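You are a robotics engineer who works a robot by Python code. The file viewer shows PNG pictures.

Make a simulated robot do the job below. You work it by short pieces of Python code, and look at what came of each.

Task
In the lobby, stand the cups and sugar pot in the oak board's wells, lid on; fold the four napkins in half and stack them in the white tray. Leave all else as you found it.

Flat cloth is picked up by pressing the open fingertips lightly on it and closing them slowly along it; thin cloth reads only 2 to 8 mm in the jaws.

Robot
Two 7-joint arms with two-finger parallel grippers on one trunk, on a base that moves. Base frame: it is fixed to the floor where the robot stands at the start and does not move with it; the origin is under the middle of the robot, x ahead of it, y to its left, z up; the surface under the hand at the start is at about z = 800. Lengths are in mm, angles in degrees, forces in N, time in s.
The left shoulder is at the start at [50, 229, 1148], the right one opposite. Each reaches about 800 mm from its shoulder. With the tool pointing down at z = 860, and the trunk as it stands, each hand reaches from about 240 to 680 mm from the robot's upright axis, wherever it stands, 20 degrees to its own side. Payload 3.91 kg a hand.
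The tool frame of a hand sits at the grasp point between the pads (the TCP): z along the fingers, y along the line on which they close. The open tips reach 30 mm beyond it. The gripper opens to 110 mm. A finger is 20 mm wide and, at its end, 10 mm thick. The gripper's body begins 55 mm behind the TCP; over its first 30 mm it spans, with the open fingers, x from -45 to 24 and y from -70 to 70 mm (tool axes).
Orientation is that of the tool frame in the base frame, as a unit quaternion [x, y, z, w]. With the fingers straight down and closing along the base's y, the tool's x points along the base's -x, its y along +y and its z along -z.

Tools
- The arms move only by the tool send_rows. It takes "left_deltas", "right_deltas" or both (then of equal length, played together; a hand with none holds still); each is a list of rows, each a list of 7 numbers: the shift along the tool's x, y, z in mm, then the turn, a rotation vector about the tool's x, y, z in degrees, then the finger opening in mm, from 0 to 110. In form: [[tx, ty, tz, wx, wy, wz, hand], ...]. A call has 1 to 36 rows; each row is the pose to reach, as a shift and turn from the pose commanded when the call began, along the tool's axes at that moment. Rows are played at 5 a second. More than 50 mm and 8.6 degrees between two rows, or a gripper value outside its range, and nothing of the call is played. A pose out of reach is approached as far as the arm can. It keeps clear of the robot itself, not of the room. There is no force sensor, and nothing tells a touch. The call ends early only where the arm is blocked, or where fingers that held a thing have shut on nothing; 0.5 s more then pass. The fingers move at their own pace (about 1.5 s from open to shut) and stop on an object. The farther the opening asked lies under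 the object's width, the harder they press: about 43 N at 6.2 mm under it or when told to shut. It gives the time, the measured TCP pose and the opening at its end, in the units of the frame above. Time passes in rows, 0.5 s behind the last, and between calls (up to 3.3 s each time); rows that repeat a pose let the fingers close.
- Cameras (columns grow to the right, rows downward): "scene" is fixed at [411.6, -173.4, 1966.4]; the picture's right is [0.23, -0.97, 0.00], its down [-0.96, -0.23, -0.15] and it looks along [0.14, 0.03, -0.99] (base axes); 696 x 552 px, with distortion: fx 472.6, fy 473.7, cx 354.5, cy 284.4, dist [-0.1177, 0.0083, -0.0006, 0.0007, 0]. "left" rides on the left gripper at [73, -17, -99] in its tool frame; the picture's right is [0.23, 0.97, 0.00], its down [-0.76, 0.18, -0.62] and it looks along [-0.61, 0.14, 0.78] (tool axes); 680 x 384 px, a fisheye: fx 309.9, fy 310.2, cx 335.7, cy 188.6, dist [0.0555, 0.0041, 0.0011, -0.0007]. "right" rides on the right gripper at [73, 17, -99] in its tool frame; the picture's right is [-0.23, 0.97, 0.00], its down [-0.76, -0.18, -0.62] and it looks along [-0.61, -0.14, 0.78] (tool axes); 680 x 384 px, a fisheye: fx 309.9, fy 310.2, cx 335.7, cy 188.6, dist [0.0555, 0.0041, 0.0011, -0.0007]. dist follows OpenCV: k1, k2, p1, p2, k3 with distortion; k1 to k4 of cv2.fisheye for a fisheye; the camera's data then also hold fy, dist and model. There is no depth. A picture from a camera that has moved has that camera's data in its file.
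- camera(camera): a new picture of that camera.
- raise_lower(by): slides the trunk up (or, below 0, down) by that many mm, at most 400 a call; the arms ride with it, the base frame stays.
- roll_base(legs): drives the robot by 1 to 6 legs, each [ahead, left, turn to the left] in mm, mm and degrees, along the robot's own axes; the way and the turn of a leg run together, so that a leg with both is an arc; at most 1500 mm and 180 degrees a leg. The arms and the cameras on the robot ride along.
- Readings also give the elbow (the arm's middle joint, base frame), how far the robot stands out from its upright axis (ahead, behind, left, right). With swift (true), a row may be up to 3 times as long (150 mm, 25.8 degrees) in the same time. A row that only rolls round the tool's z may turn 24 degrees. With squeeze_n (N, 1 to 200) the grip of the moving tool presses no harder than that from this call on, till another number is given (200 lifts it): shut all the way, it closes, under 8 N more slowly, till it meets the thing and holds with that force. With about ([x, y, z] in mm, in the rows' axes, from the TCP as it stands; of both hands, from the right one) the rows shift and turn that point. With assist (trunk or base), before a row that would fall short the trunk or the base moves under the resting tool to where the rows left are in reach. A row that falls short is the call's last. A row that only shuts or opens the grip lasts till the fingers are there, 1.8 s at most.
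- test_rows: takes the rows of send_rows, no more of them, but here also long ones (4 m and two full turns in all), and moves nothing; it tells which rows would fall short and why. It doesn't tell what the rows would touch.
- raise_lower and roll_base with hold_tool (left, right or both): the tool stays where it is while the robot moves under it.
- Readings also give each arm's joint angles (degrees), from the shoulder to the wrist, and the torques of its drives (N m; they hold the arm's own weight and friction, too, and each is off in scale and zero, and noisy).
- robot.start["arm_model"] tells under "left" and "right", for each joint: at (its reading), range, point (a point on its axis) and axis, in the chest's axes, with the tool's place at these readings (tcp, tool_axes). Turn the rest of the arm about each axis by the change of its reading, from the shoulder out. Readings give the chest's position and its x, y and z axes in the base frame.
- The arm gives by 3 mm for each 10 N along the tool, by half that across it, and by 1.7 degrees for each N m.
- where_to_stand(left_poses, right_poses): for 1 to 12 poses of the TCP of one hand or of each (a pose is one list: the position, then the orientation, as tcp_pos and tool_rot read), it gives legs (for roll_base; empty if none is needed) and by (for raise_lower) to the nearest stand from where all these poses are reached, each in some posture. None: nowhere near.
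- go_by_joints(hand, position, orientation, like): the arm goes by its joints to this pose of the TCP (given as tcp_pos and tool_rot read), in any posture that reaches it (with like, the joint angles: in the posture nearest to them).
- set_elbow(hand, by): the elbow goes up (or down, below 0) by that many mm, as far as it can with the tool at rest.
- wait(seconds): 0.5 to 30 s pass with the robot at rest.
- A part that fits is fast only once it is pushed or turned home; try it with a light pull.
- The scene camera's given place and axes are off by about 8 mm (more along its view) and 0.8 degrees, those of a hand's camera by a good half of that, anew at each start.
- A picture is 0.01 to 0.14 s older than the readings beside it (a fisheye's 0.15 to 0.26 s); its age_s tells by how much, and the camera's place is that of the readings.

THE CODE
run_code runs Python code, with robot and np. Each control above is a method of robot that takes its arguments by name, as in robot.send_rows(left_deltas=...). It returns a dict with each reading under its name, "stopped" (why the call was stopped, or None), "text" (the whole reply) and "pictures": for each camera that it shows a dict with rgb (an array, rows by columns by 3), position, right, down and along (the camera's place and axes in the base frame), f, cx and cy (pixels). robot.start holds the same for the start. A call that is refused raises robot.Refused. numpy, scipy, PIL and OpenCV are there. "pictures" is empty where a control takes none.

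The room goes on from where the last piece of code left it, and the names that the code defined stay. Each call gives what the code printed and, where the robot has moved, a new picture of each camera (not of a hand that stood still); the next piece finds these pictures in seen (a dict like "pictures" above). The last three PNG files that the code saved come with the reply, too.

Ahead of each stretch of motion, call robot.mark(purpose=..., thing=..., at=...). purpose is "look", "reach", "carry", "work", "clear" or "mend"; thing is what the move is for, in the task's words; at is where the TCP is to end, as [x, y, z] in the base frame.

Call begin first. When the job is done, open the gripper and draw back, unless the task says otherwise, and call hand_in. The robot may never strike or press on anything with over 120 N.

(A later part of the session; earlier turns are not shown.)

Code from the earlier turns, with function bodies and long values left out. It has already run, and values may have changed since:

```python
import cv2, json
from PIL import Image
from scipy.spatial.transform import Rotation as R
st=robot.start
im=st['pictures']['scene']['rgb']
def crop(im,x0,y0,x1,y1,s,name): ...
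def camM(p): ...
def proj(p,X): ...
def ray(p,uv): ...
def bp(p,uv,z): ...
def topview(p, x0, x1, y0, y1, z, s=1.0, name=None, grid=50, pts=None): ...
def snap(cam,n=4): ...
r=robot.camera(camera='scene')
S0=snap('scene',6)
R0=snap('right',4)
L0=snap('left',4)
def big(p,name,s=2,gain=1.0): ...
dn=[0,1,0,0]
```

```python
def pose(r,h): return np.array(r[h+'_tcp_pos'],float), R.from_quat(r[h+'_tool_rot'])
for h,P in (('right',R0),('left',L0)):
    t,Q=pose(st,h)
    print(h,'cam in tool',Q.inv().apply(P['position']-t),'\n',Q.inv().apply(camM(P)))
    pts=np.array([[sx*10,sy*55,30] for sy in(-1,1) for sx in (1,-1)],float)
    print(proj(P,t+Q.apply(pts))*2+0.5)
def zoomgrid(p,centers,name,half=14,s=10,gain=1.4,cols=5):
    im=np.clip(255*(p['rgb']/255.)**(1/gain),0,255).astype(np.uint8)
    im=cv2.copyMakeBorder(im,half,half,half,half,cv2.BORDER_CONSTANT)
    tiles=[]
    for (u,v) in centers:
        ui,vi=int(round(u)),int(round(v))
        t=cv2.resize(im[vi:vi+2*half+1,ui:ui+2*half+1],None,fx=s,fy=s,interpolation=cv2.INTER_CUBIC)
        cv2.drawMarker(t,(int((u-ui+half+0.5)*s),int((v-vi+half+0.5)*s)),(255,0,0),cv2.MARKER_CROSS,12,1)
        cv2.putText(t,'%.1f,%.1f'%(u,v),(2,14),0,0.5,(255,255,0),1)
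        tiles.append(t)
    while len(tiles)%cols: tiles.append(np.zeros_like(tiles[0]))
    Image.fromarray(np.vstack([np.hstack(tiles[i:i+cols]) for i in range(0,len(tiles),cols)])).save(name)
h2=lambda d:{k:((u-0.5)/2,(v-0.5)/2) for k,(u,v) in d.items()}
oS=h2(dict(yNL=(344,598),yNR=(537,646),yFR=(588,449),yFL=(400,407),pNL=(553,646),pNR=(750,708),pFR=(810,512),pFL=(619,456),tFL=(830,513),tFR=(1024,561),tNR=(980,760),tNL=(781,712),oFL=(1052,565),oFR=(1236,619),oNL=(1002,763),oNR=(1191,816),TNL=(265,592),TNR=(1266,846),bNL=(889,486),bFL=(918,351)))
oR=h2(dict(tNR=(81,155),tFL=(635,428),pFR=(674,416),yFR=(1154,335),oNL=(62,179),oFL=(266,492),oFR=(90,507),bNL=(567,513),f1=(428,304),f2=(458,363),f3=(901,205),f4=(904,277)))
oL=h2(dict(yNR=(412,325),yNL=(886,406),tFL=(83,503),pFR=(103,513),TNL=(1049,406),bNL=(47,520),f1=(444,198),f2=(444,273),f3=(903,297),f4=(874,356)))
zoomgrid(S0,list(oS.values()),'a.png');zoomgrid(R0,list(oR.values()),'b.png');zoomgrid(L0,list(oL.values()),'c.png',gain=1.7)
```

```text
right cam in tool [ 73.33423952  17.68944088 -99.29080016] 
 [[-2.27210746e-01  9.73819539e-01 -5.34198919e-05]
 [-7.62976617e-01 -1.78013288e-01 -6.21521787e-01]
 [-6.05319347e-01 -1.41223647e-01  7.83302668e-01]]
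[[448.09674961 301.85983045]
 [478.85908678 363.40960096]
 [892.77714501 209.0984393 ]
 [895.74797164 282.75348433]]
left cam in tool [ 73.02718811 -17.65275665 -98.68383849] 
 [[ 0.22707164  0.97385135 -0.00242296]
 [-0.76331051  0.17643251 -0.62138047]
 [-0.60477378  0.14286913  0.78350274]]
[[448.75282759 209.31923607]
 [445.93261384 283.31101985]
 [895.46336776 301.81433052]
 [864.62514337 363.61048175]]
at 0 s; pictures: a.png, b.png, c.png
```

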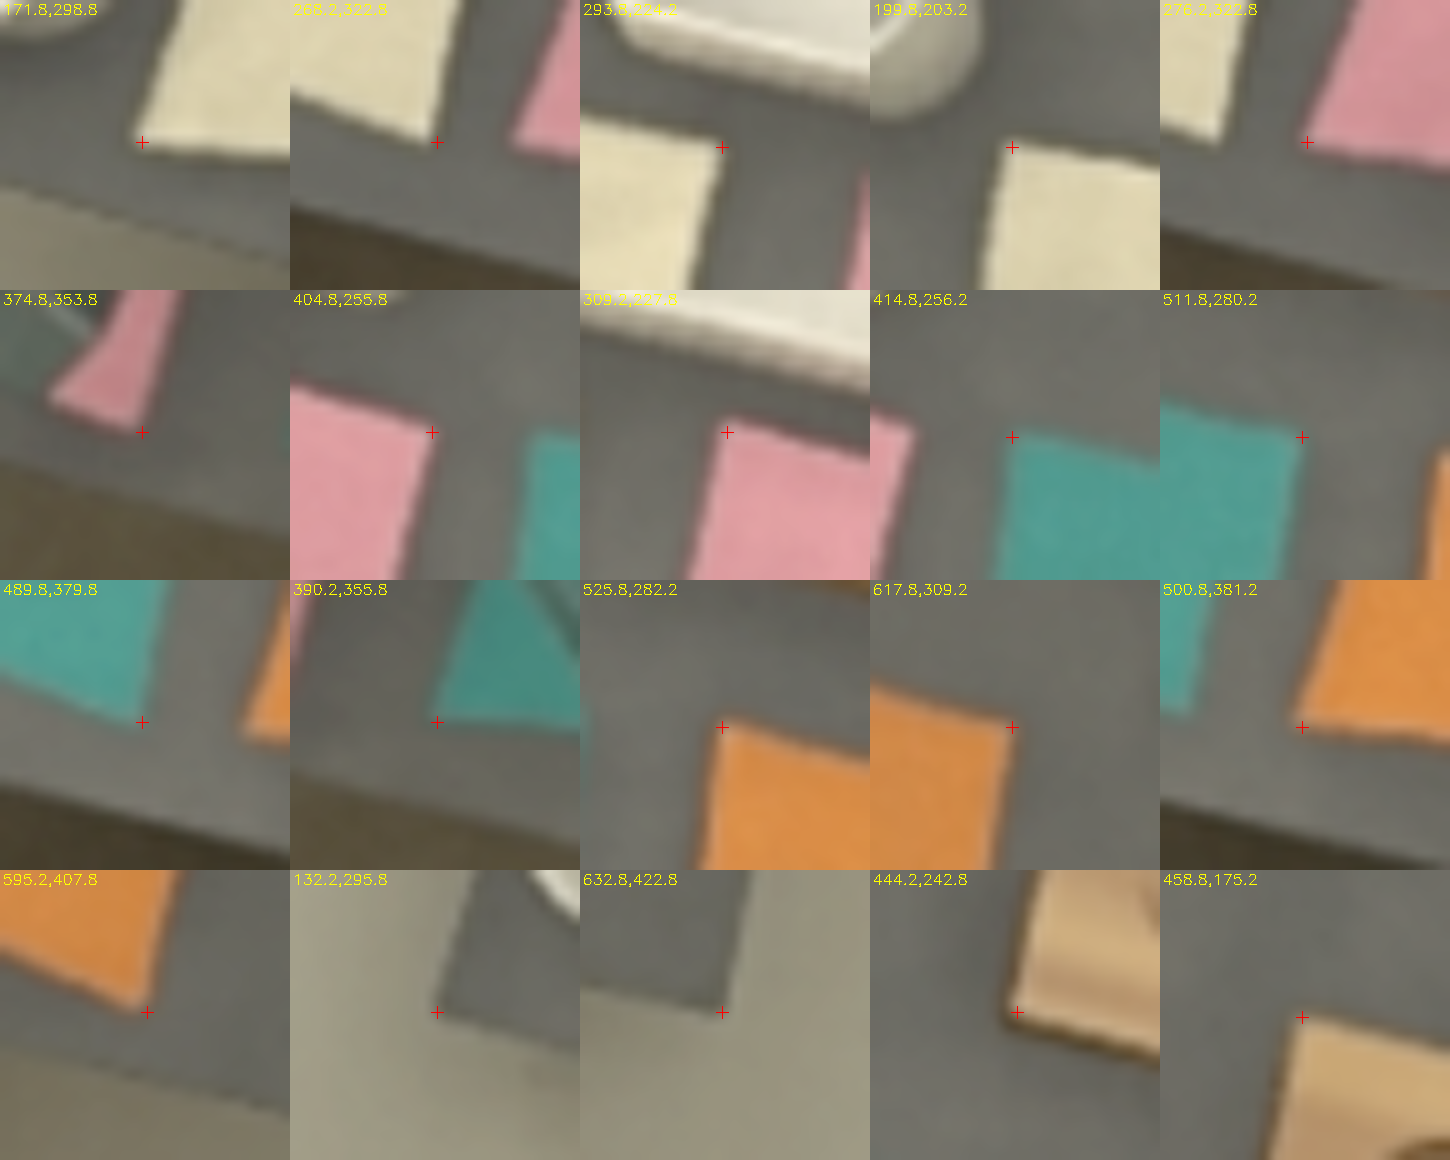

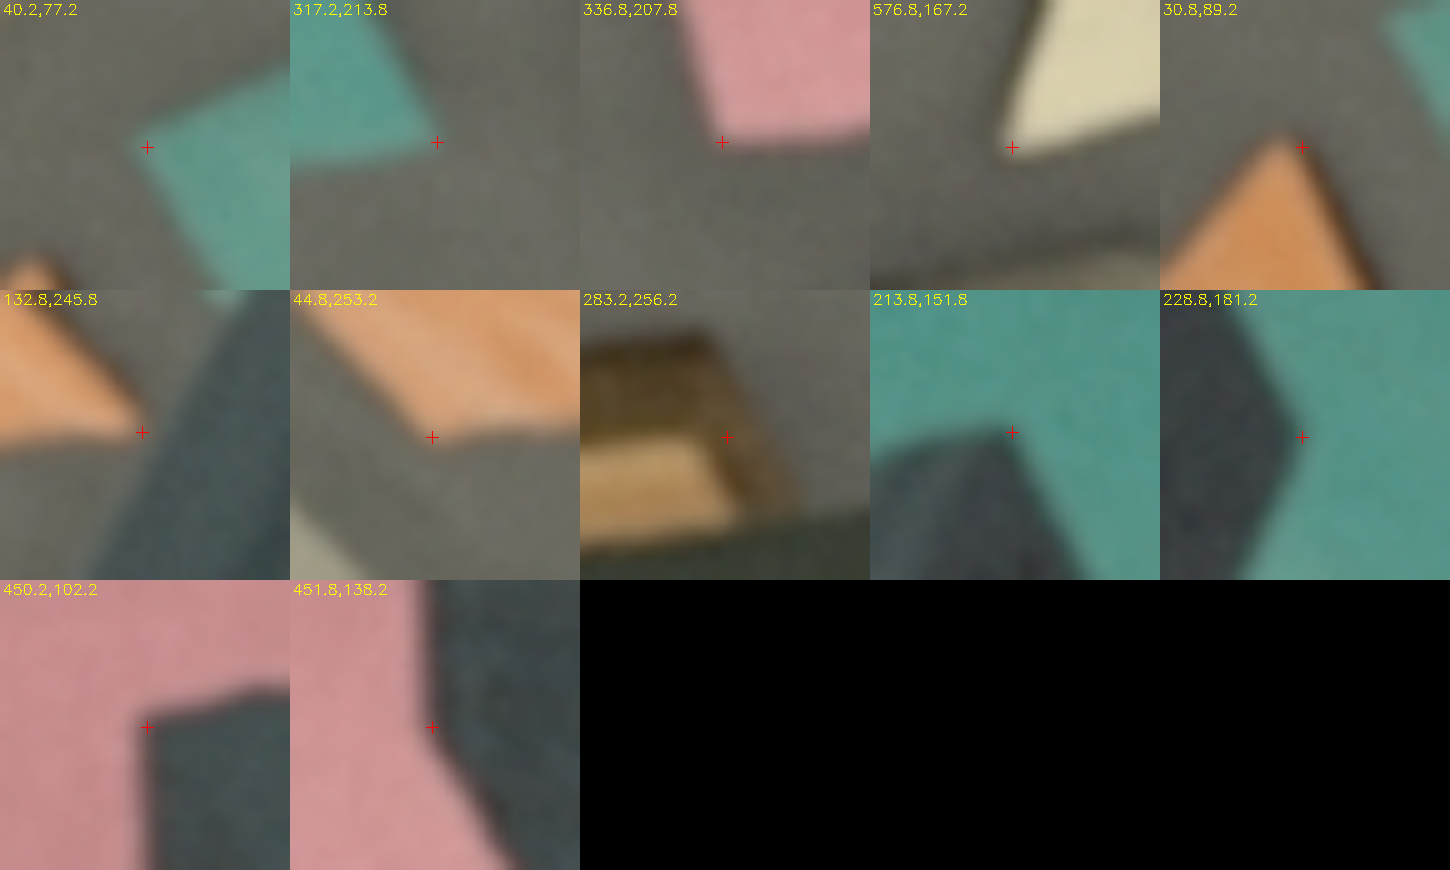

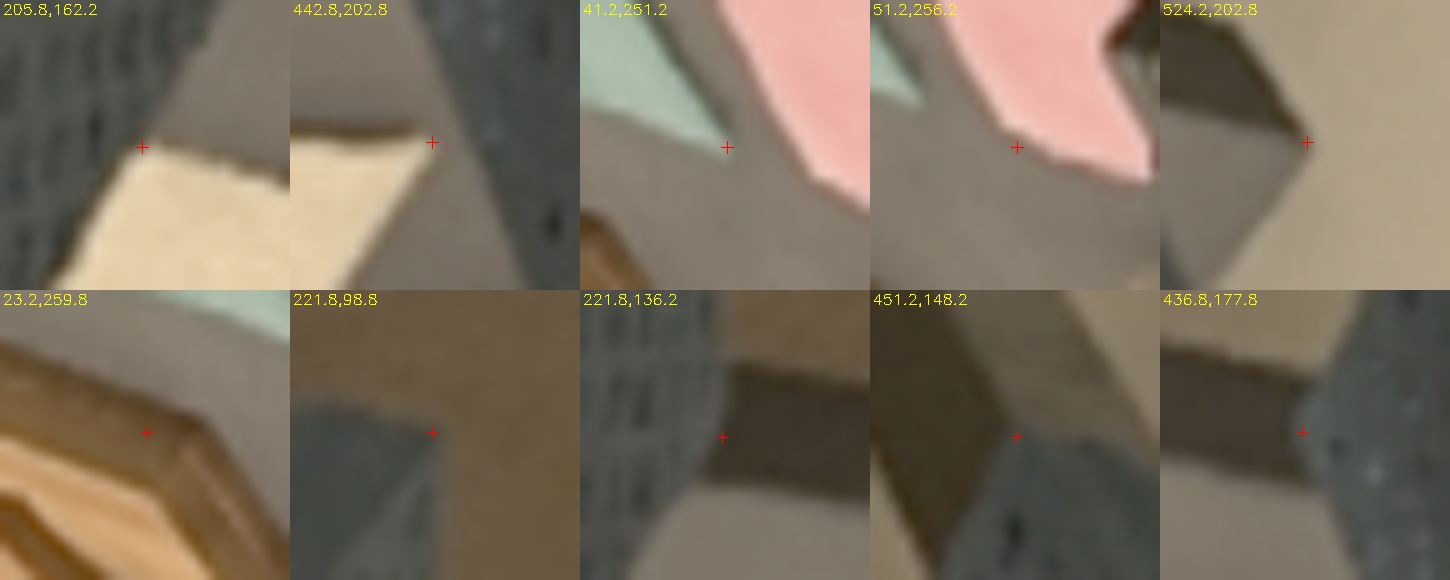

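```python
from scipy.optimize import least_squares
oS=dict(yNL=(170.9,299.6),yNR=(267.6,323.2),yFR=(294.1,224.0),yFL=(199.0,202.6),pNL=(275.6,323.3),pNR=(374.6,353.8),pFR=(405.3,255.4),pFL=(308.8,226.5),tFL=(414.7,255.3),tFR=(512.1,279.7),tNR=(489.6,380.3),tNL=(389.6,355.6),oFL=(525.6,281.3),oFR=(618.2,308.7),oNL=(499.9,381.2),oNR=(594.8,408.0),TNL=(132.2,295.8),TNR=(632.9,423.0),bNL=(443.6,242.8),bFL=(458.4,174.8))
oR=dict(tNR=(38.9,76.7),tFL=(317.5,214.3),pFR=(336.5,208.3),yFR=(575.9,168.6),oNL=(28.9,87.8),oFL=(133.8,246.0),oFR=(44.8,254.0),bNL=(280.2,256.6))
oL=dict(yNR=(205.0,161.7),yNL=(443.4,202.2),tFL=(42.0,252.6),pFR=(49.8,254.5),TNL=(524.6,203.0),bNL=(23.6,266.3))
# features fixed in the tool frame: sign = side of tool y
fR={('tipA',-1):(213.6,151.0),('tipB',-1):(228.6,181.2),('tipA',1):(449.3,101.0),('tipB',1):(451.3,138.2),('s1',-1):(111.3,306.3),('s2',-1):(174.8,306.5),('s2',1):(429.3,282.0),('s1',1):(542.8,257.8)}
fL={('tipA',-1):(222.4,98.6),('tipB',-1):(222.2,135.6),('tipA',1):(451.0,147.6),('tipB',1):(436.0,177.2),('s1',-1):(135.3,237.8),('s2',-1):(238.3,259.8),('s2',1):(478.5,290.0),('s1',1):(543.0,293.0)}
zoomgrid(R0,list(fR.values()),'a.png',cols=4,gain=2);zoomgrid(L0,list(fL.values()),'b.png',cols=4,gain=2)
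MOUNT={'left':(np.array([73.1,-17.5,-99.0]),None),'right':(np.array([73.1,17.5,-99.0]),None)}
for h,sg in(('left',1),('right',-1)):
    M=np.array([[sg*0.2272,0.9738,0],[-0.7631,sg*0.1776,-0.6214],[-0.6051,sg*0.1417,0.7834]])
    MOUNT[h]=(MOUNT[h][0],R.from_matrix(M.T))
def toolcam(h,c,base):
    p=dict(base); pos,Q=MOUNT[h]
    M=(R.from_rotvec(np.radians(c[3:6]))*Q).as_matrix().T
    p.update(position=pos+c[:3],right=M[0],down=M[1],along=M[2]); return p
def fixcam(p,h,c,e=np.zeros(6)):
    p=dict(p)
    Qc=R.from_matrix(camM(p).T)
    if h=='scene':
        pos=p['position']+c[:3]; M=(R.from_rotvec(np.radians(c[3:6]))*Qc).as_matrix().T
    else:
        mp,mq=MOUNT[h]; Qt=Qc*mq.inv(); t=p['position']-Qt.apply(mp)
        t=t+e[:3]; Qt=R.from_rotvec(np.radians(e[3:6]))*Qt
        pos=t+Qt.apply(mp+c[:3]); M=(Qt*R.from_rotvec(np.radians(c[3:6]))*mq).as_matrix().T
    p.update(position=pos,right=M[0],down=M[1],along=M[2]); return p
VIEWS=[('scene',S0,oS),('right',R0,oR),('left',L0,oL)]
def zprior(k):
    if k[0] in 'ypto': return ('t',2.0,0.7)
    if k[0]=='T': return ('t',0,0.3)
    if k[0] in 'bw': return ('b',0,0.3)
    return None
def solveBA(VIEWS,verbose=True,extra=None):
    names=sorted({k for v in VIEWS for k in v[2]})
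    X0=[]
    for k in names:
        for h,p,o in VIEWS:
            if k in o: X0.append(bp(p,o[k],800)); break
    nv=len(VIEWS)
    x0=np.r_[np.zeros(18),800,815,np.zeros(6*nv),[10,55,30,-10,55,30,24,62,-62,24,35,-65],np.ravel(X0)]
    def unpack(x):
        C={'scene':x[:6],'left':x[6:12],'right':x[12:18]}
        E=x[20:20+6*nv].reshape(nv,6); F=x[20+6*nv:32+6*nv].reshape(4,3); X=x[32+6*nv:].reshape(-1,3)
        return C,x[18],x[19],E,dict(zip(['tipA','tipB','s1','s2'],F)),dict(zip(names,X))
    def res(x,det=False):
        C,zt,zb,E,F,X=unpack(x); r=[];D=[]
        r+=list(C['scene']/np.array([6,6,10,.6,.6,.6]))
        for h in('left','right'): r+=list(C[h]/np.array([4,4,4,.4,.4,.4]))
        r+=[(zt-800)/15,(zb-zt-15)/10]
        for i,(h,p,o) in enumerate(VIEWS):
            r+=list(E[i]/np.array([2.2,2.2,2.2,.25,.25,.25]))
            q=fixcam(p,h,C[h],E[i]); ks=list(o)
            d=proj(q,np.array([X[k] for k in ks]))-np.array([o[k] for k in ks]); D.append(dict(zip(ks,d.round(1).tolist())))
            r+=list(d.ravel()/(0.4 if h=='scene' else 0.7))
        for h,f,b in(('left',fL,L0),('right',fR,R0)):
            q=toolcam(h,C[h],b); d=proj(q,np.array([F[k]*[1,s,1] for k,s in f]))-np.array(list(f.values())); D.append(d.round(1).tolist())
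            r+=list(d.ravel()/0.7)
        r+=[(F['tipA'][0]+F['tipB'][0])/0.3,(F['tipA'][0]-10)/1.0,(F['tipA'][1]-55)/1.0,(F['tipA'][1]-F['tipB'][1])/0.3,(F['tipA'][2]-30)/1.0,(F['tipA'][2]-F['tipB'][2])/0.3]
        r+=[(F['s1'][0]-24)/5,(F['s2'][0]-F['s1'][0])/0.5]
        for k in names:
            zp=zprior(k)
            if zp: r.append((X[k][2]-(zt if zp[0]=='t' else zb)-zp[1])/zp[2])
        if extra: r+=extra(C,zt,zb,E,F,X)
        return D if det else np.array(r)
    s=least_squares(res,x0,loss='soft_l1',f_scale=2.0)
    C,zt,zb,E,F,X=unpack(s.x)
    if verbose:
        np.set_printoptions(precision=2,suppress=True,linewidth=150)
        cov=np.linalg.inv(s.jac.T@s.jac); sd=np.sqrt(np.diag(cov))
        print('cost',s.cost);print(C);print('sd',sd[:20]);print('zt,zb',zt,zb);print(E);print(F)
        for d in res(s.x,True): print(d)
    return C,zt,zb,E,F,X
C,zt,zb,E,F,X=solveBA(VIEWS)
print(X)
```

```text
cost 29.03323647778828
{'scene': array([-1.89,  1.36, -0.21, -0.36,  0.33,  0.42]), 'left': array([-2.77, -1.2 , -0.55, -0.24,  0.05, -0.36]), 'right': array([-4.5 ,  3.15,  5.1 ,  0.56,  0.09,  0.33])}
sd [5.49 5.28 7.04 0.27 0.28 0.22 1.21 0.55 2.07 0.13 0.24 0.15 1.17 0.59 2.   0.13 0.23 0.16 4.45 4.72]
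zt,zb 793.7451037005609 810.3636252079643
[[-0.    0.    0.   -0.   -0.    0.  ]
 [-0.38 -0.61 -4.95 -0.07  0.18 -0.25]
 [ 0.63  0.43  5.48  0.37 -0.07  0.25]]
{'tipA': array([ 9.59, 56.17, 29.73]), 'tipB': array([-9.56, 56.17, 29.71]), 's1': array([ 22.65,  46.71, -64.42]), 's2': array([ 22.53,  25.73, -64.37])}
{'yNL': [0.7, -0.1], 'yNR': [-1.0, -1.1], 'yFR': [-0.4, 0.1], 'yFL': [-0.0, 0.0], 'pNL': [0.0, -0.0], 'pNR': [0.0, 0.0], 'pFR': [0.3, -0.0], 'pFL': [-0.0, 0.0], 'tFL': [0.2, 0.3], 'tFR': [-0.0, -0.0], 'tNR': [-0.0, -0.1], 'tNL': [0.0, -0.0], 'oFL': [-0.0, 0.0], 'oFR': [0.0, 0.1], 'oNL': [0.1, -0.1], 'oNR': [0.0, -0.0], 'TNL': [-0.2, 0.6], 'TNR': [-0.0, -0.0], 'bNL': [0.1, 0.0], 'bFL': [-0.0, -0.0]}
{'tNR': [-0.2, -0.1], 'tFL': [0.4, 0.1], 'pFR': [-0.1, -0.3], 'yFR': [-0.6, 0.3], 'oNL': [0.0, -0.1], 'oFL': [-0.0, 0.1], 'oFR': [0.2, 0.1], 'bNL': [0.0, -0.3]}
{'yNR': [-1.0, -0.8], 'yNL': [0.9, -0.0], 'tFL': [0.1, 0.2], 'pFR': [0.9, -0.1], 'TNL': [-0.3, 1.0], 'bNL': [-0.0, 0.4]}
[[0.6, 0.2], [-0.8, -0.8], [0.1, 0.0], [0.0, 0.2], [-0.1, 0.2], [0.1, 0.2], [0.0, -0.2], [-0.2, -0.3]]
[[-0.2, -0.0], [0.7, 0.2], [0.1, -0.0], [-0.3, 0.1], [-0.1, 0.1], [-0.1, 0.1], [0.1, -0.1], [-0.0, -0.1]]
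{'TNL': array([401.87, 407.92, 793.68]), 'TNR': array([ 397.13, -911.17,  793.75]), 'bFL': array([ 910.37, -329.61,  810.36]), 'bNL': array([ 724.83, -330.17,  810.37]), 'oFL': array([ 683.51, -558.3 ,  795.7 ]), 'oFR': array([ 673.88, -814.93,  795.76]), 'oNL': array([ 423.48, -545.06,  795.79]), 'oNR': array([ 412.66, -799.89,  795.75]), 'pFL': array([686.23,  11.4 , 795.75]), 'pFR': array([ 673.13, -244.99,  796.2 ]), 'pNL': array([428.3 ,  28.69, 795.75]), 'pNR': array([ 415.44, -227.23,  795.75]), 'tFL': array([ 678.48, -268.27,  795.64]), 'tFR': array([ 678.98, -523.22,  795.75]), 'tNL': array([ 420.03, -264.09,  795.75]), 'tNR': array([ 419.83, -519.04,  795.67]), 'yFL': array([679.97, 307.11, 795.75]), 'yFR': array([682.94,  50.51, 795.84]), 'yNL': array([420.32, 302.29, 795.82]), 'yNR': array([425.56,  51.23, 795.66])}
at 0 s; pictures: a.png, b.png
```

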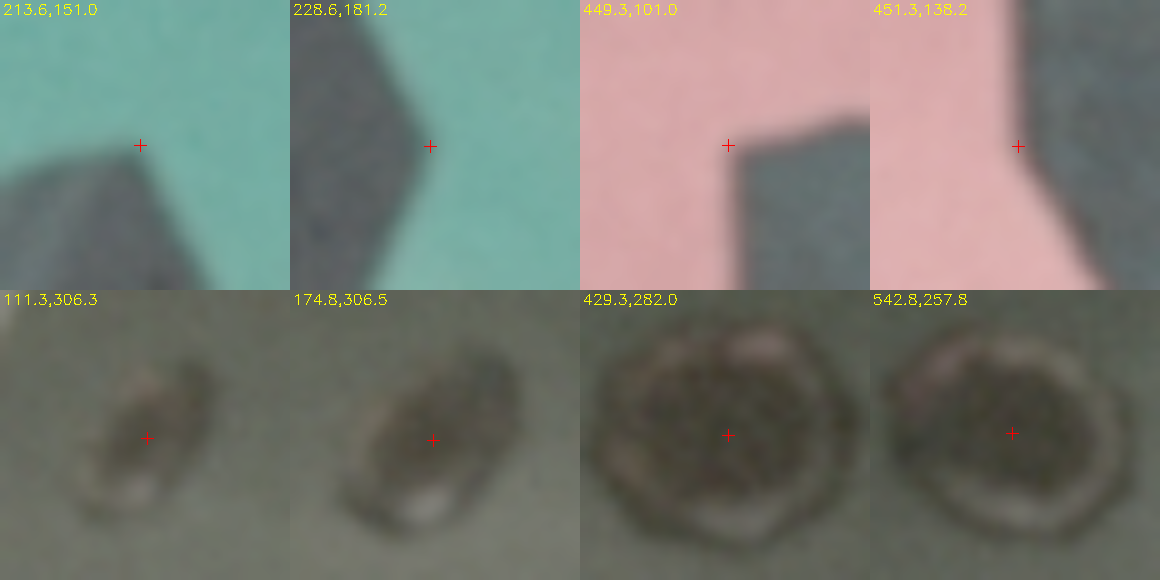

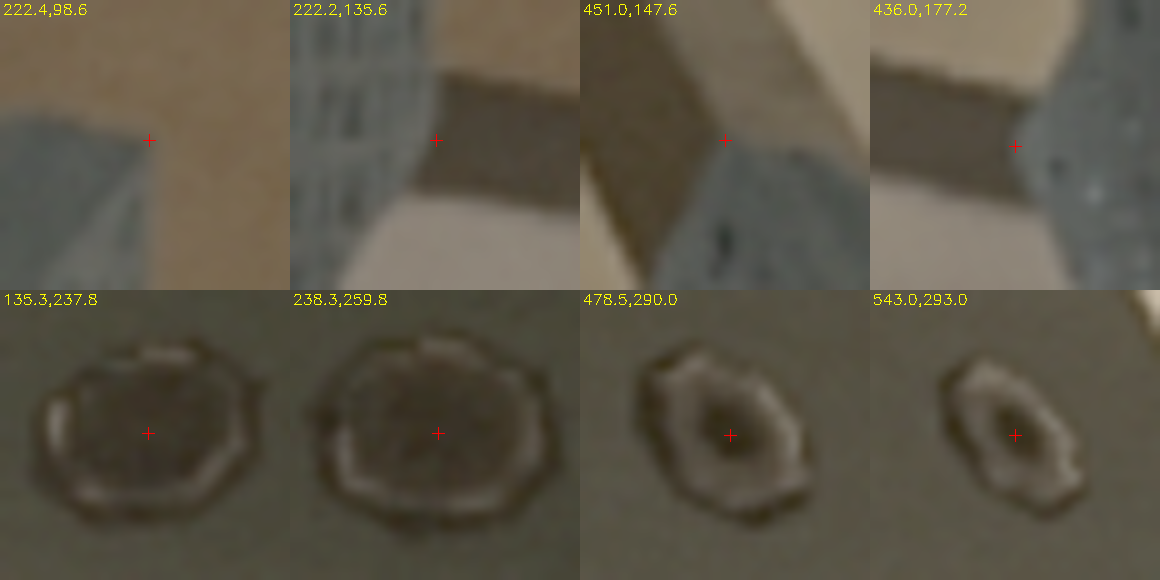

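```python
oL.pop('yNR')
C,zt,zb,E,F,X=solveBA(VIEWS)
print(X)
Sc=fixcam(S0,'scene',C['scene']); Rc=fixcam(R0,'right',C['right'],E[1]); Lc=fixcam(L0,'left',C['left'],E[2])
def circ(c,r,z,n=60):
    a=np.linspace(0,2*np.pi,n); return np.c_[c[0]+r*np.cos(a),c[1]+r*np.sin(a),np.full(n,z)]
def overlay(p,curves,box,s,name,gain=1.4):
    x0,y0,x1,y1=box
    im=np.clip(255*(p['rgb'][y0:y1,x0:x1]/255.)**(1/gain),0,255).astype(np.uint8)
    im=cv2.resize(im,None,fx=s,fy=s,interpolation=cv2.INTER_CUBIC)
    for cu in curves:
        uv=(proj(p,cu)-[x0,y0]+0.5)*s
        for q in uv: cv2.circle(im,(int(q[0]),int(q[1])),1,(255,0,0),-1)
    if name: Image.fromarray(im).save(name)
    return im
overlay(Sc,[],(130,110,300,310),6,'a.png'); overlay(Rc,[],(540,150,680,300),7,'b.png')
topview(Sc,380,1050,-950,480,zt,1.0,'c.png');
```

```text
cost 15.520308996146714
{'scene': array([-2.61, -0.81, -8.03, -0.41,  0.34,  0.82]), 'left': array([-2.65, -0.63, -0.36, -0.09, -0.04, -0.21]), 'right': array([-4.4 ,  2.62,  5.18,  0.45,  0.04,  0.19])}
sd [5.55 5.29 7.57 0.27 0.29 0.22 1.19 0.54 2.04 0.13 0.24 0.15 1.16 0.58 1.97 0.13 0.24 0.16 4.04 4.3 ]
zt,zb 798.8558534542276 815.5145237819817
[[-0.   -0.    0.    0.    0.   -0.  ]
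 [-0.92 -1.88 -2.79 -0.24  0.26 -0.07]
 [ 1.3   2.02  3.5  -0.02 -0.21  0.14]]
{'tipA': array([ 9.59, 56.07, 29.66]), 'tipB': array([-9.56, 56.07, 29.64]), 's1': array([ 23.28,  46.07, -64.72]), 's2': array([ 23.3 ,  25.28, -64.77])}
{'yNL': [0.1, -0.3], 'yNR': [-0.0, 0.0], 'yFR': [-0.3, 0.1], 'yFL': [-0.0, 0.0], 'pNL': [-0.0, 0.0], 'pNR': [-0.0, -0.0], 'pFR': [0.1, -0.2], 'pFL': [-0.0, -0.0], 'tFL': [0.1, 0.2], 'tFR': [-0.0, 0.0], 'tNR': [-0.1, -0.1], 'tNL': [-0.0, -0.0], 'oFL': [-0.0, -0.0], 'oFR': [0.0, 0.1], 'oNL': [0.0, -0.0], 'oNR': [-0.0, 0.0], 'TNL': [0.0, 0.3], 'TNR': [-0.0, 0.0], 'bNL': [0.0, -0.0], 'bFL': [0.0, -0.0]}
{'tNR': [-0.3, 0.0], 'tFL': [0.4, 0.1], 'pFR': [-0.0, -0.4], 'yFR': [-0.5, 0.1], 'oNL': [-0.0, -0.1], 'oFL': [-0.1, 0.1], 'oFR': [0.3, 0.1], 'bNL': [-0.1, -0.2]}
{'yNL': [0.1, -0.4], 'tFL': [-0.3, 0.2], 'pFR': [0.3, -0.1], 'TNL': [0.1, 0.6], 'bNL': [0.0, 0.3]}
[[0.7, 0.2], [-0.7, -0.7], [0.2, -0.1], [0.2, 0.1], [-0.1, 0.1], [0.0, 0.2], [-0.1, -0.1], [-0.2, -0.1]]
[[-0.1, -0.2], [0.8, 0.1], [0.2, 0.2], [-0.3, 0.3], [-0.2, 0.1], [-0.1, 0.1], [0.1, -0.1], [-0.1, -0.1]]
{'TNL': array([397.82, 397.82, 798.8 ]), 'TNR': array([ 401.46, -906.61,  798.86]), 'bFL': array([ 904.93, -327.49,  815.51]), 'bNL': array([ 721.52, -329.14,  815.52]), 'oFL': array([ 682.32, -555.31,  800.8 ]), 'oFR': array([ 674.49, -809.43,  800.89]), 'oNL': array([ 424.93, -543.96,  800.85]), 'oNR': array([ 416.05, -796.33,  800.86]), 'pFL': array([680.93,   8.13, 800.86]), 'pFR': array([ 670.11, -245.1 ,  801.16]), 'pNL': array([425.77,  23.44, 800.86]), 'pNR': array([ 414.83, -229.7 ,  800.86]), 'tFL': array([ 675.55, -268.12,  800.63]), 'tFR': array([ 677.56, -520.67,  800.86]), 'tNL': array([ 419.63, -266.13,  800.86]), 'tNR': array([ 421.15, -518.22,  800.71]), 'yFL': array([672.63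, 300.37, 800.86]), 'yFR': array([677.6 ,  46.64, 800.98]), 'yNL': array([415.94, 295.51, 801.1 ]), 'yNR': array([421.01,  42.64, 800.86])}
at 0 s; pictures: a.png, b.png, c.png
```

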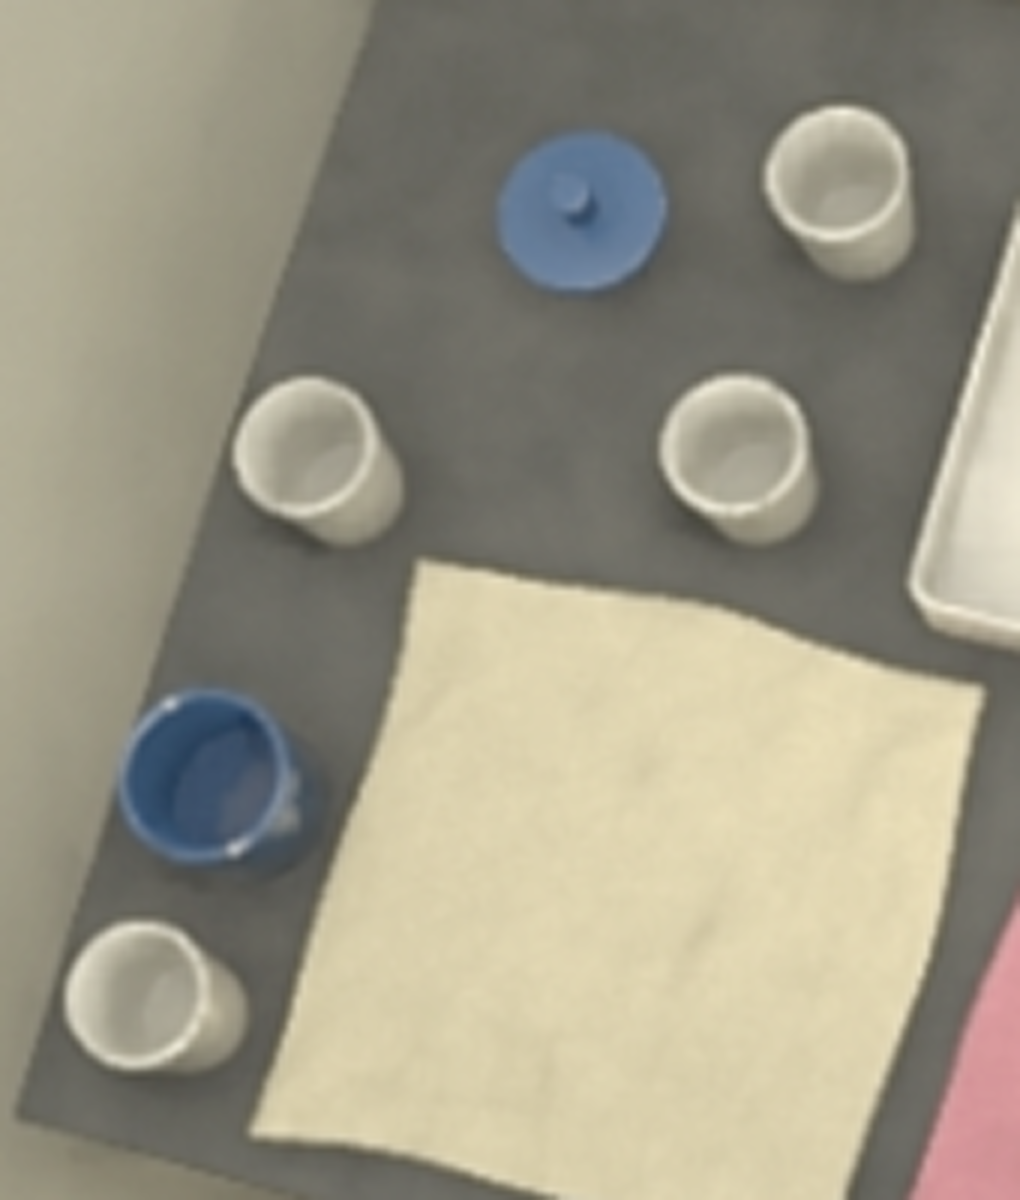

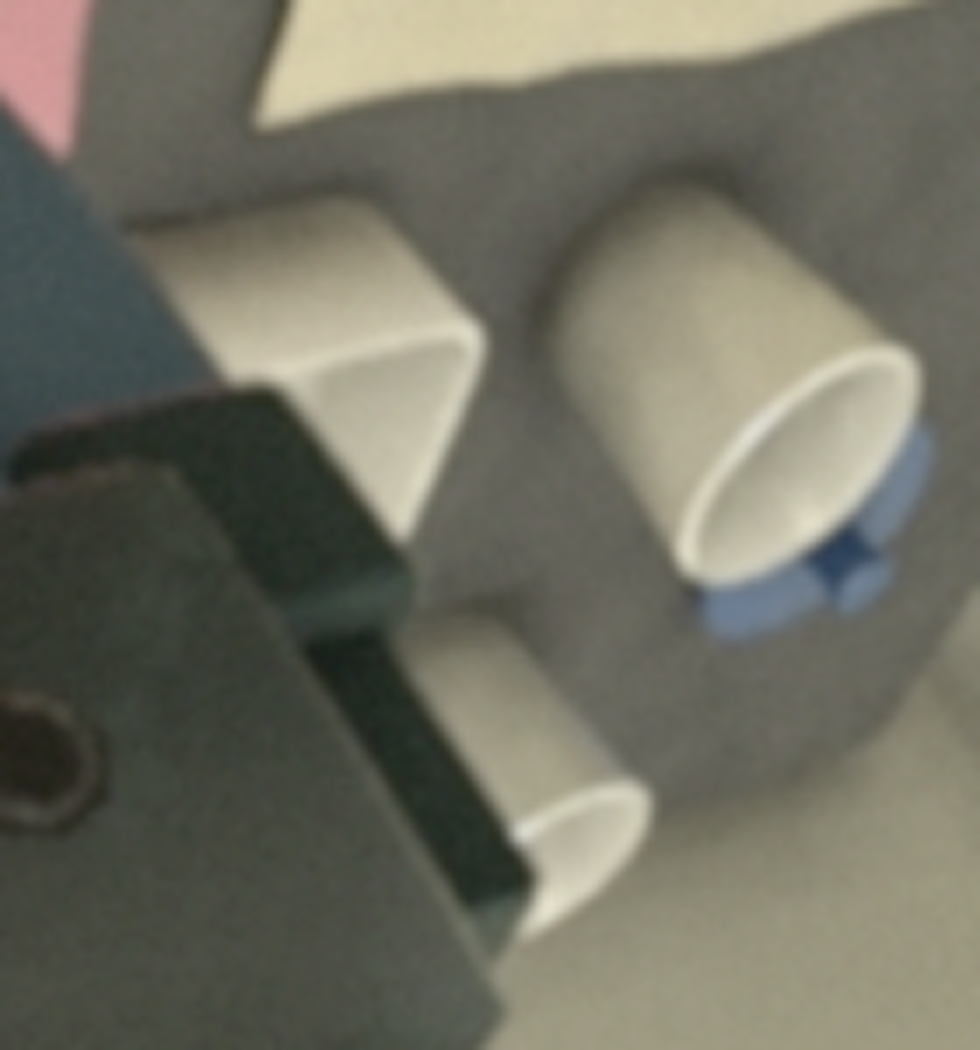

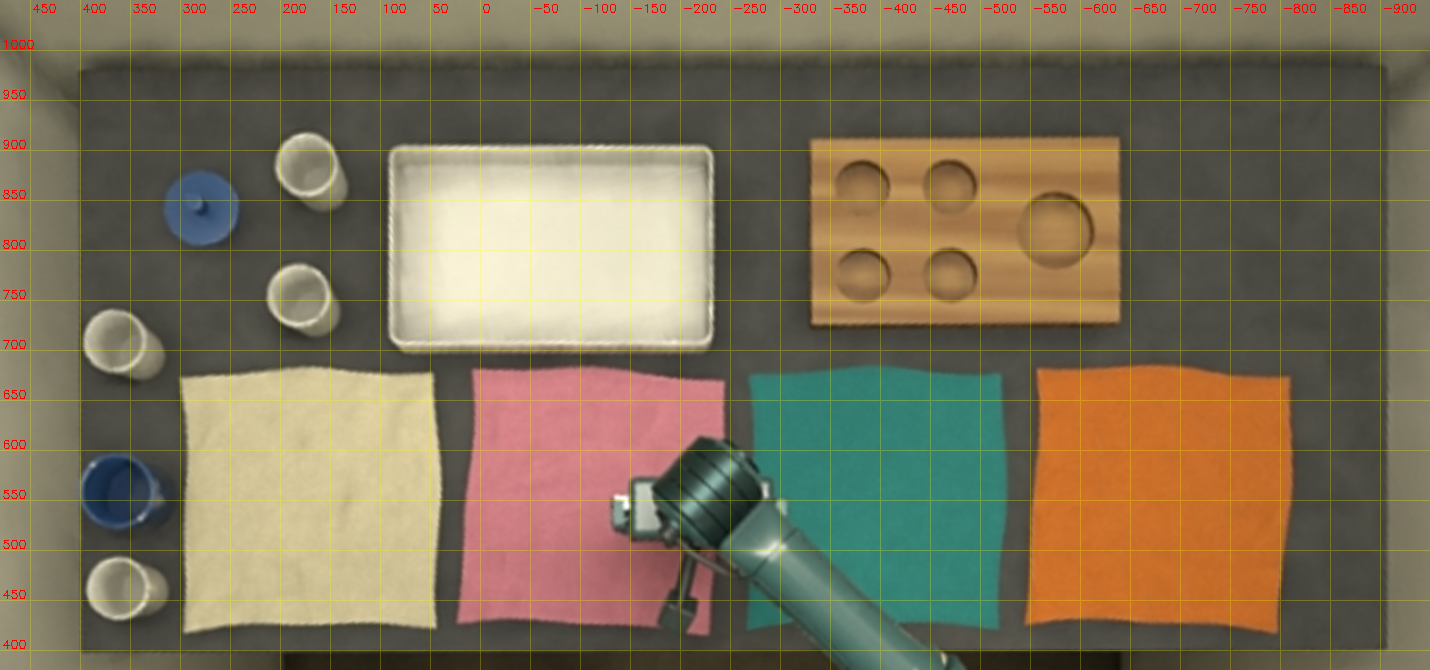

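```python
A=lambda pts,o=(130,110),s=6:np.array(pts,float)/s-0.5+o
cupS={1:(A([(66,997),(143,921),(209,995),(133,1071)]),A([(247,1015),(230,1055),(195,1073)])),
2:(A([(234,452),(313,376),(377,445),(298,520)]),A([(403,490),(385,530),(348,547)])),
3:(A([(660,450),(740,374),(808,445),(730,518)]),A([(818,490),(800,528),(760,545)])),
4:(A([(765,178),(843,105),(909,170),(832,242)]),A([(914,228),(897,265),(860,281)]))}
c3R=(A([(677,565),(705,586),(920,380),(890,344),(765,420),(850,520)],(540,150),7),A([(550,330),(590,240),(680,182)],(540,150),7))
def cres(p,uv,c,r,z): return np.linalg.norm(bp(p,uv,z)[:,:2]-c,axis=1)-r
def f(x):
    rt,rb,h=x[:3]; r=[]
    for i in range(4):
        c=x[3+2*i:5+2*i]; r+=list(cres(Sc,cupS[i+1][0],c,rt,zt+h))+list(cres(Sc,cupS[i+1][1],c,rb,zt))
    c=x[7:9]+x[11:13]; r+=list(cres(Rc,c3R[0],c,rt,zt+h))+list(cres(Rc,c3R[1],c,rb,zt))+list(x[11:13]/5)
    return r
s=least_squares(f,[29,22,60,460,338,695,338,738,165,862,157,0,0]); print(s.x,np.round(s.fun,1))
CUPS={i+1:s.x[3+2*i:5+2*i] for i in range(4)}; rt,rb,hc=s.x[:3]
def fitc(p,uv,z):
    P=bp(p,uv,z)[:,:2]; s=least_squares(lambda x:np.linalg.norm(P-x[:2],axis=1)-x[2],np.r_[P.mean(0),30]); return s.x
for hh in (50,60,70): print('pot',hh,fitc(Sc,A([(120,780),(207,689),(290,772),(197,866)]),zt+hh))
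print('potbase',bp(Sc,A([(322,795),(300,850)]),zt))
for hh in (5,10,15): print('lid',hh,fitc(Sc,A([(497,215),(592,130),(666,205),(575,292)]),zt+hh))
def tri(obs):
    M=np.zeros((3,3));b=np.zeros(3)
    for p,uv in obs:
        d=ray(p,uv)[0]; N=np.eye(3)-np.outer(d,d); M+=N; b+=N@p['position']
    return np.linalg.solve(M,b)
print('knob',tri([(Sc,A((570,191))),(Rc,A((863,586),(540,150),7))]))
print('tray corner',tri([(Sc,A((912,588))),(Rc,A((480,335),(540,150),7))]))
print('walls',bp(Sc,np.array([(412,636),(332,935),(1068,803),(1002,1100)])/2,0))
print('walls L',bp(Lc,np.array([(862,0),(755,315),(92,0),(120,205),(778,92),(127,10)])/2,0))
for z in (300,400,500): print('knees',z,bp(Sc,np.array([(470,778),(648,822)])/2,z))
for z in (900,1000,1100): print('chest',z,bp(Sc,np.array([(462,915)])/2,z))
print('foot',bp(Sc,np.array([(520,818)])/2,30))
cur=[]
for c in CUPS.values(): cur+=[circ(c,rt,zt+hc),circ(c,rb,zt)]
overlay(Sc,cur,(130,110,300,310),6,'a.png')
topview(Sc,700,930,-660,-310,zb,4.0,'b.png',grid=20);
```

```text
[ 30.67  23.11  58.78 458.76 335.01 693.77 338.2  737.2  163.33 861.84 156.14   1.85   4.49] [-0.7 -0.2 -0.6 -0.4  0.  -0.2  0.3 -0.6  0.6  0.1  0.4 -0.4 -0.5  0.5  0.1  0.1 -0.4  0.2  0.8 -0.2  0.1 -0.3 -0.2 -0.7  0.2  0.5 -0.2 -0.2  1.5
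 -0.4 -1.8  0.8  0.5  1.9 -1.4 -0.2  1.   0.4  0.9]
pot 50 [552.3  339.44  36.53]
pot 60 [551.01 334.81  36.2 ]
pot 70 [549.72 330.18  35.87]
potbase [[563.82 309.87 798.86]
 [538.77 311.95 798.86]]
lid 5 [840.55 277.13  37.76]
lid 10 [838.68 275.17  37.59]
lid 15 [836.82 273.22  37.43]
knob [838.8  276.27 826.56]
tray corner [702.12  81.1  836.13]
walls [[ 383.93  450.78    0.  ]
 [-252.59  446.1     0.  ]
 [ 388.08 -959.95    0.  ]
 [-233.04 -967.52    0.  ]]
walls L [[ 231.34  447.48    0.  ]
 [ 846.21  457.39    0.  ]
 [ 412.56 -943.9     0.  ]
 [ 853.92 -949.      0.  ]
 [ 417.24  363.08    0.  ]
 [ 432.68 -850.17    0.  ]]
knees 300 [[ 176.59  186.2   300.  ]
 [ 183.78 -132.89  300.  ]]
knees 400 [[ 190.61  164.47  400.  ]
 [ 197.36 -135.38  400.  ]]
knees 500 [[ 204.62  142.74  500.  ]
 [ 210.94 -137.87  500.  ]]
chest 900 [[113.8   24.84 900.  ]]
chest 1000 [[ 141.7     6.03 1000.  ]]
chest 1100 [[ 169.59  -12.77 1100.  ]]
foot [[ 88.53 125.17  30.  ]]
at 0 s; pictures: a.png, b.png
```

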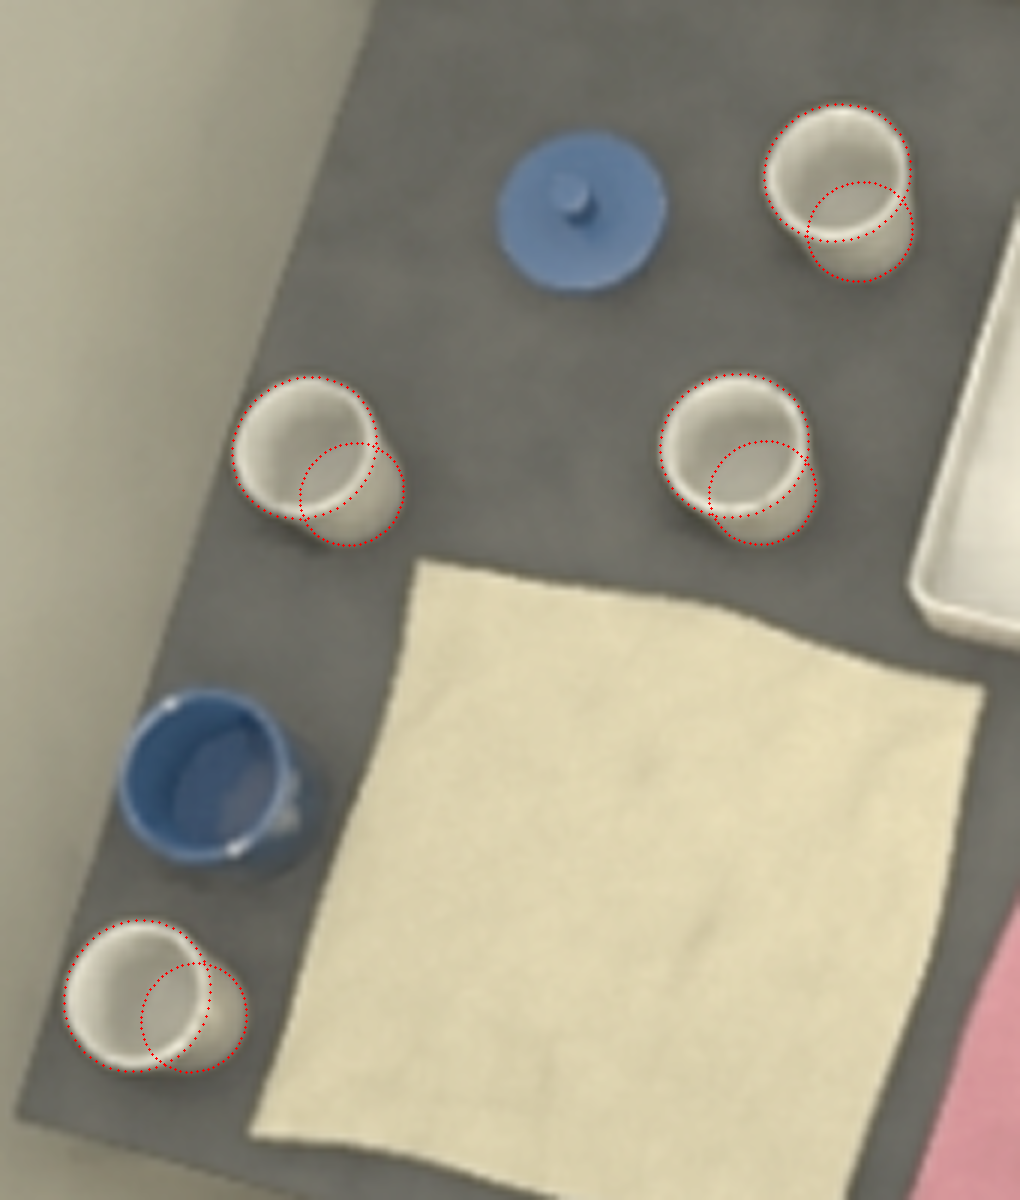

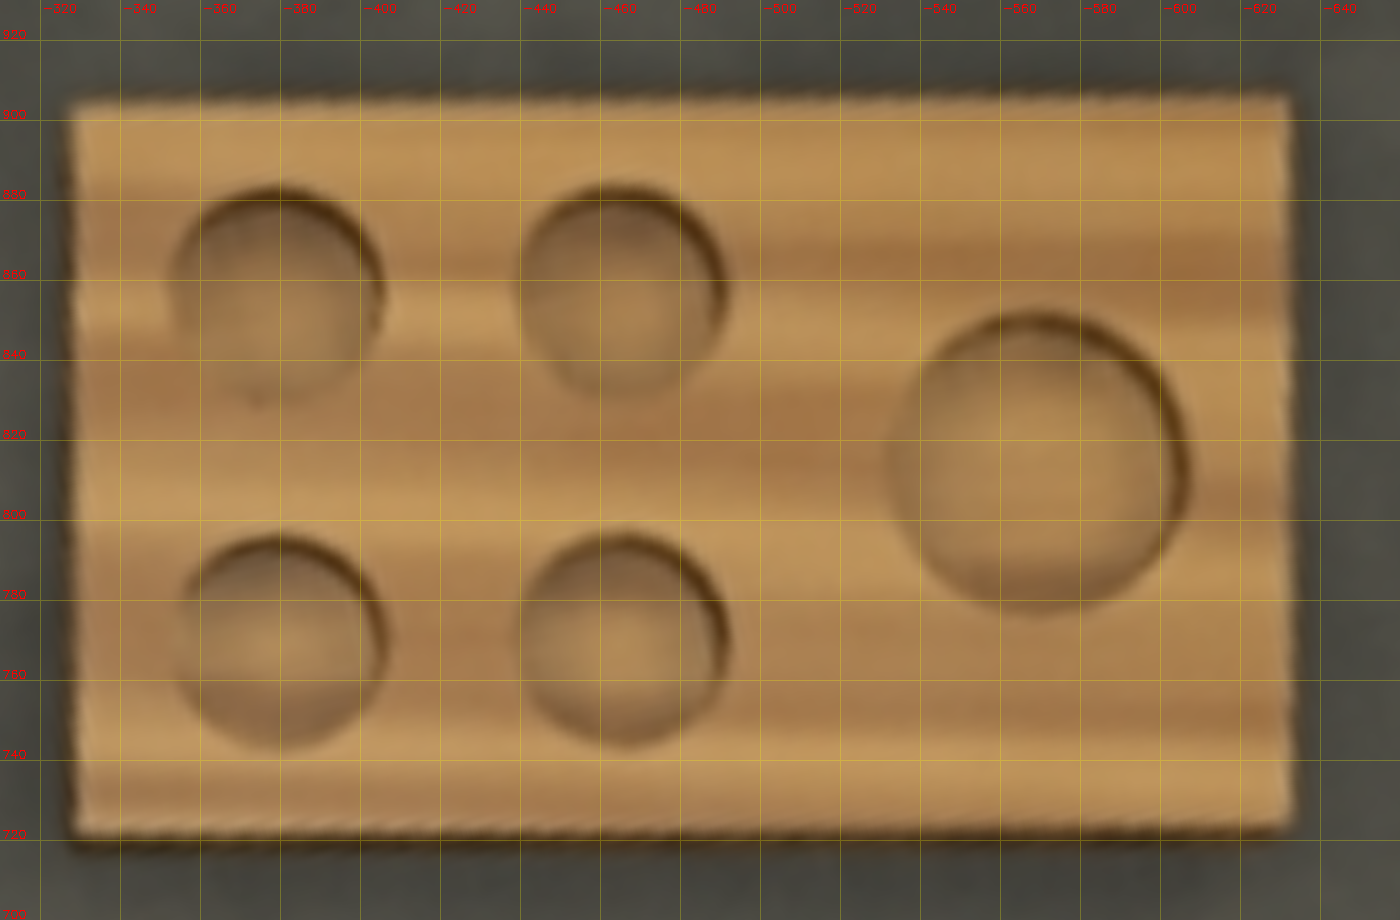

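```python
AM=st['arm_model']
def _rot(a,t):
    K=np.array([[0,-a[2],a[1]],[a[2],0,-a[0]],[-a[1],a[0],0]]); return np.eye(3)+np.sin(t)*K+(1-np.cos(t))*K@K
MD={}
for h in('left','right'):
    m=AM[h]; ax=np.array(m['axis'],float); ax/=np.linalg.norm(ax,axis=1,keepdims=True)
    MD[h]=dict(at=np.array(m['at']),rng=np.array(m['range']),pt=np.array(m['point'],float),ax=ax,tcp=np.array(m['tcp'],float),Rt=R.from_matrix(np.array(m['tool_axes']).T).as_matrix())
def fk(h,q):
    m=MD[h]; Rm=np.eye(3); t=np.zeros(3); P=[];Ax=[]
    for i in range(7):
        P.append(Rm@m['pt'][i]+t); Ax.append(Rm@m['ax'][i])
        Ri=_rot(m['ax'][i],np.radians(q[i]-m['at'][i])); t=t+Rm@(m['pt'][i]-Ri@m['pt'][i]); Rm=Rm@Ri
    return Rm@m['tcp']+t,Rm@m['Rt'],np.array(P),np.array(Ax)
def jac(h,q):
    p,Rm,P,Ax=fk(h,q); return p,Rm,P,np.vstack([np.cross(Ax,p-P).T,Ax.T*200])
def ik(h,p,Rm,q0,it=60,lim=True):
    q=np.array(q0,float); rg=MD[h]['rng']
    for i in range(it):
        pp,RR,P,J=jac(h,q); e=np.r_[p-pp,200*R.from_matrix(Rm@RR.T).as_rotvec()]
        n=np.linalg.norm(e)
        if n<0.2: break
        if n>80: e*=80/n
        q=q+np.degrees(J.T@np.linalg.solve(J@J.T+25*np.eye(6),e))
        if lim: q=np.clip(q,rg[:,0],rg[:,1])
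    return q,n,P
def Rz(a): return R.from_euler('z',a,degrees=True)
def tochest(stand,p,Q):
    Z=Rz(stand[2]); return Z.inv().apply(np.array(p,float)-[stand[0],stand[1],stand[3]]),(Z.inv()*Q).as_matrix()
def fromchest(stand,p): return Rz(stand[2]).apply(p)+[stand[0],stand[1],stand[3]]
DOWN=R.from_quat([0,1,0,0])
def ori(yaw,tilt=0,roll=0):
    # fingers lean by tilt toward heading yaw; roll about the tool's z (0: camera under/behind, 180: camera ahead)
    return Rz(yaw)*R.from_euler('y',-tilt,degrees=True)*DOWN*R.from_euler('z',-roll,degrees=True)
rng=np.random.default_rng(0)
def sols(h,stand,p,Q,n=30):
    pc,Rc_=tochest(stand,p,Q); rg=MD[h]['rng']; out=[]
    for i in range(n):
        q,e,P=ik(h,pc,Rc_,rng.uniform(rg[:,0],rg[:,1])*0.8)
        if e<0.5: out.append((q,fromchest(stand,P[3]),np.min(np.minimum(q-rg[:,0],rg[:,1]-q))))
    return out
print(fk('left',np.zeros(7))[:3]); print(fk('right',np.zeros(7))[:3])
o=robot.test_rows(left_deltas=[[-50,0,0,0,0,0,110],[-200,-100,0,0,0,0,110],[-900,0,0,0,0,0,110]]); print(o)
import inspect
print([x for x in dir(robot) if not x.startswith('_')])
stand=(200,-230,-30,1148)
for nm,p,yaw in (('c1',[459,335,845],60),('c2',[694,338,845],45),('c4',[862,156,845],20),('W1',[857,-379,850],-35),('Wp',[814,-570,850],-50)):
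    for roll in(0,180):
        s=sols('left',stand,p,ori(yaw,35,roll),20); s.sort(key=lambda a:-a[2])
        print(nm,roll,len(s))
        for a in s[:3]: print('   ',a[0].round(0),a[1].round(0),round(a[2]))
```

```text
(array([  49.97,  229.12, -800.09]), array([[-1., -0., -0.],
       [-0.,  1., -0.],
       [ 0., -0., -1.]]), array([[  50.  ,  164.6 ,    0.  ],
       [  50.  ,  229.  ,    0.  ],
       [  50.  ,  228.99,  -93.06],
       [  69.96,  229.03, -310.03],
       [  50.  ,  229.03, -406.08],
       [  49.98,  229.09, -610.09],
       [  49.99,  229.11, -665.09]]))
(array([  49.93, -228.98, -799.97]), array([[-1.,  0., -0.],
       [ 0.,  1., -0.],
       [ 0., -0., -1.]]), array([[  50.  , -164.6 ,    0.  ],
       [  50.  , -229.  ,    0.  ],
       [  49.99, -228.96,  -92.97],
       [  69.98, -229.02, -309.96],
       [  49.89, -228.97, -405.95],
       [  49.85, -228.98, -609.97],
       [  49.9 , -229.05, -664.97]]))
{'stopped': None, 'text': 'left hand would fall short: row 3 (row 3: the arm is stretched; short by 581.0 mm and 0.0 degrees; no clear posture reaches the last pose from here; with assist the robot looks for a place from which the rows are in reach)', 'left hand would fall short': 'row 3 (row 3: the arm is stretched; short by 581.0 mm and 0.0 degrees; no clear posture reaches the last pose from here; with assist the robot looks for a place from which the rows are in reach)', 'pictures': {}}
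['Refused', 'start']
c1 0 9
    [ 77.  51. 126. 121. -33. -75. -98.] [ 635.   72. 1094.] 21
    [ 25.  18. 124. 121.  -7. -94. -47.] [511. -14. 881.] 21
    [101.  59. 115. 121. 144.  65.  67.] [ 619.  111. 1168.] 20
c1 180 15
    [ 112.   61.  109.  121.  143.   62. -118.] [ 606.  125. 1191.] 21
    [ 35.  25. 127. 121. -13. -92. 121.] [558.  -4. 916.] 20
    [ 57.  40. 129. 121. -26. -84.  98.] [ 623.   35. 1015.] 18
c2 0 17
    [ 67.  28. 110.  97. -38. -65. -63.] [ 648.  -36. 1039.] 37
    [ 68.  28. 110.  97. -38. -65. -63.] [ 649.  -35. 1041.] 37
    [ 32. 116. -94.  97.  42. -22. 110.] [ 446.  225. 1246.] 31
c2 180 18
    [ 69.  29. 111.  97. -39. -64. 116.] [ 651.  -34. 1047.] 36
    [-19. 119. -70.  97. -17. -15.  13.] [ 542.  160. 1274.] 28
    [102.  42. 120.  97. -49. -42.  88.] [ 655.   27. 1186.] 27
c4 0 13
    [ 13.  95. -46.  89.  55. -38.  74.] [ 522.  207. 1163.] 52
    [-16.  57.  25.  89.  37. -67.  40.] [467. 186. 988.] 48
    [-10.  50.  28.  89.  31. -71.  32.] [465. 161. 954.] 44
c4 180 16
    [  12.   95.  -46.   89.   55.  -38. -106.] [ 522.  206. 1163.] 52
    [ 80.   9. 108.  89. -47. -55. 113.] [ 650. -146. 1090.] 32
    [ 56.   6.  85.  89. -32. -71. 136.] [ 604. -137.  976.] 29
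W1 0 11
    [ 51.  28. -50.  76.  35. -66.  31.] [620. -56. 981.] 49
    [ 45.  22. -37.  76.  27. -71.  23.] [597. -75. 951.] 44
    [  84.   34. -107.   76.   60.  -44.   55.] [ 667.  -55. 1113.] 40
W1 180 10
    [  87.   33. -112.   76. -119.   42.   57.] [ 668.  -59. 1125.] 35
    [  57.   32.  -63.   76. -139.   62.   37.] [ 635.  -46. 1009.] 25
    [  92.   30. -122.   76. -115.   37.   61.] [ 668.  -71. 1149.] 25
Wp 0 7
    [  80.   -1. -104.   34.   82.  -41.   24.] [ 608. -231. 1088.] 22
    [ 68.  -3. -64.  34.  46. -52.  16.] [ 592. -229. 1039.] 20
    [ 67.  -3. -60.  34.  43. -53.  15.] [ 590. -230. 1035.] 20
Wp 180 11
    [  80.   -1. -105.   34.   83.  -40. -156.] [ 608. -232. 1089.] 16
    [  72.   -1.  -78.   34.   58.  -48. -160.] [ 601. -227. 1055.] 12
    [  61.   -9.  -34.   34. -159.   57.    7.] [ 567. -244. 1014.] 5
at 0 s; pictures: scene
```

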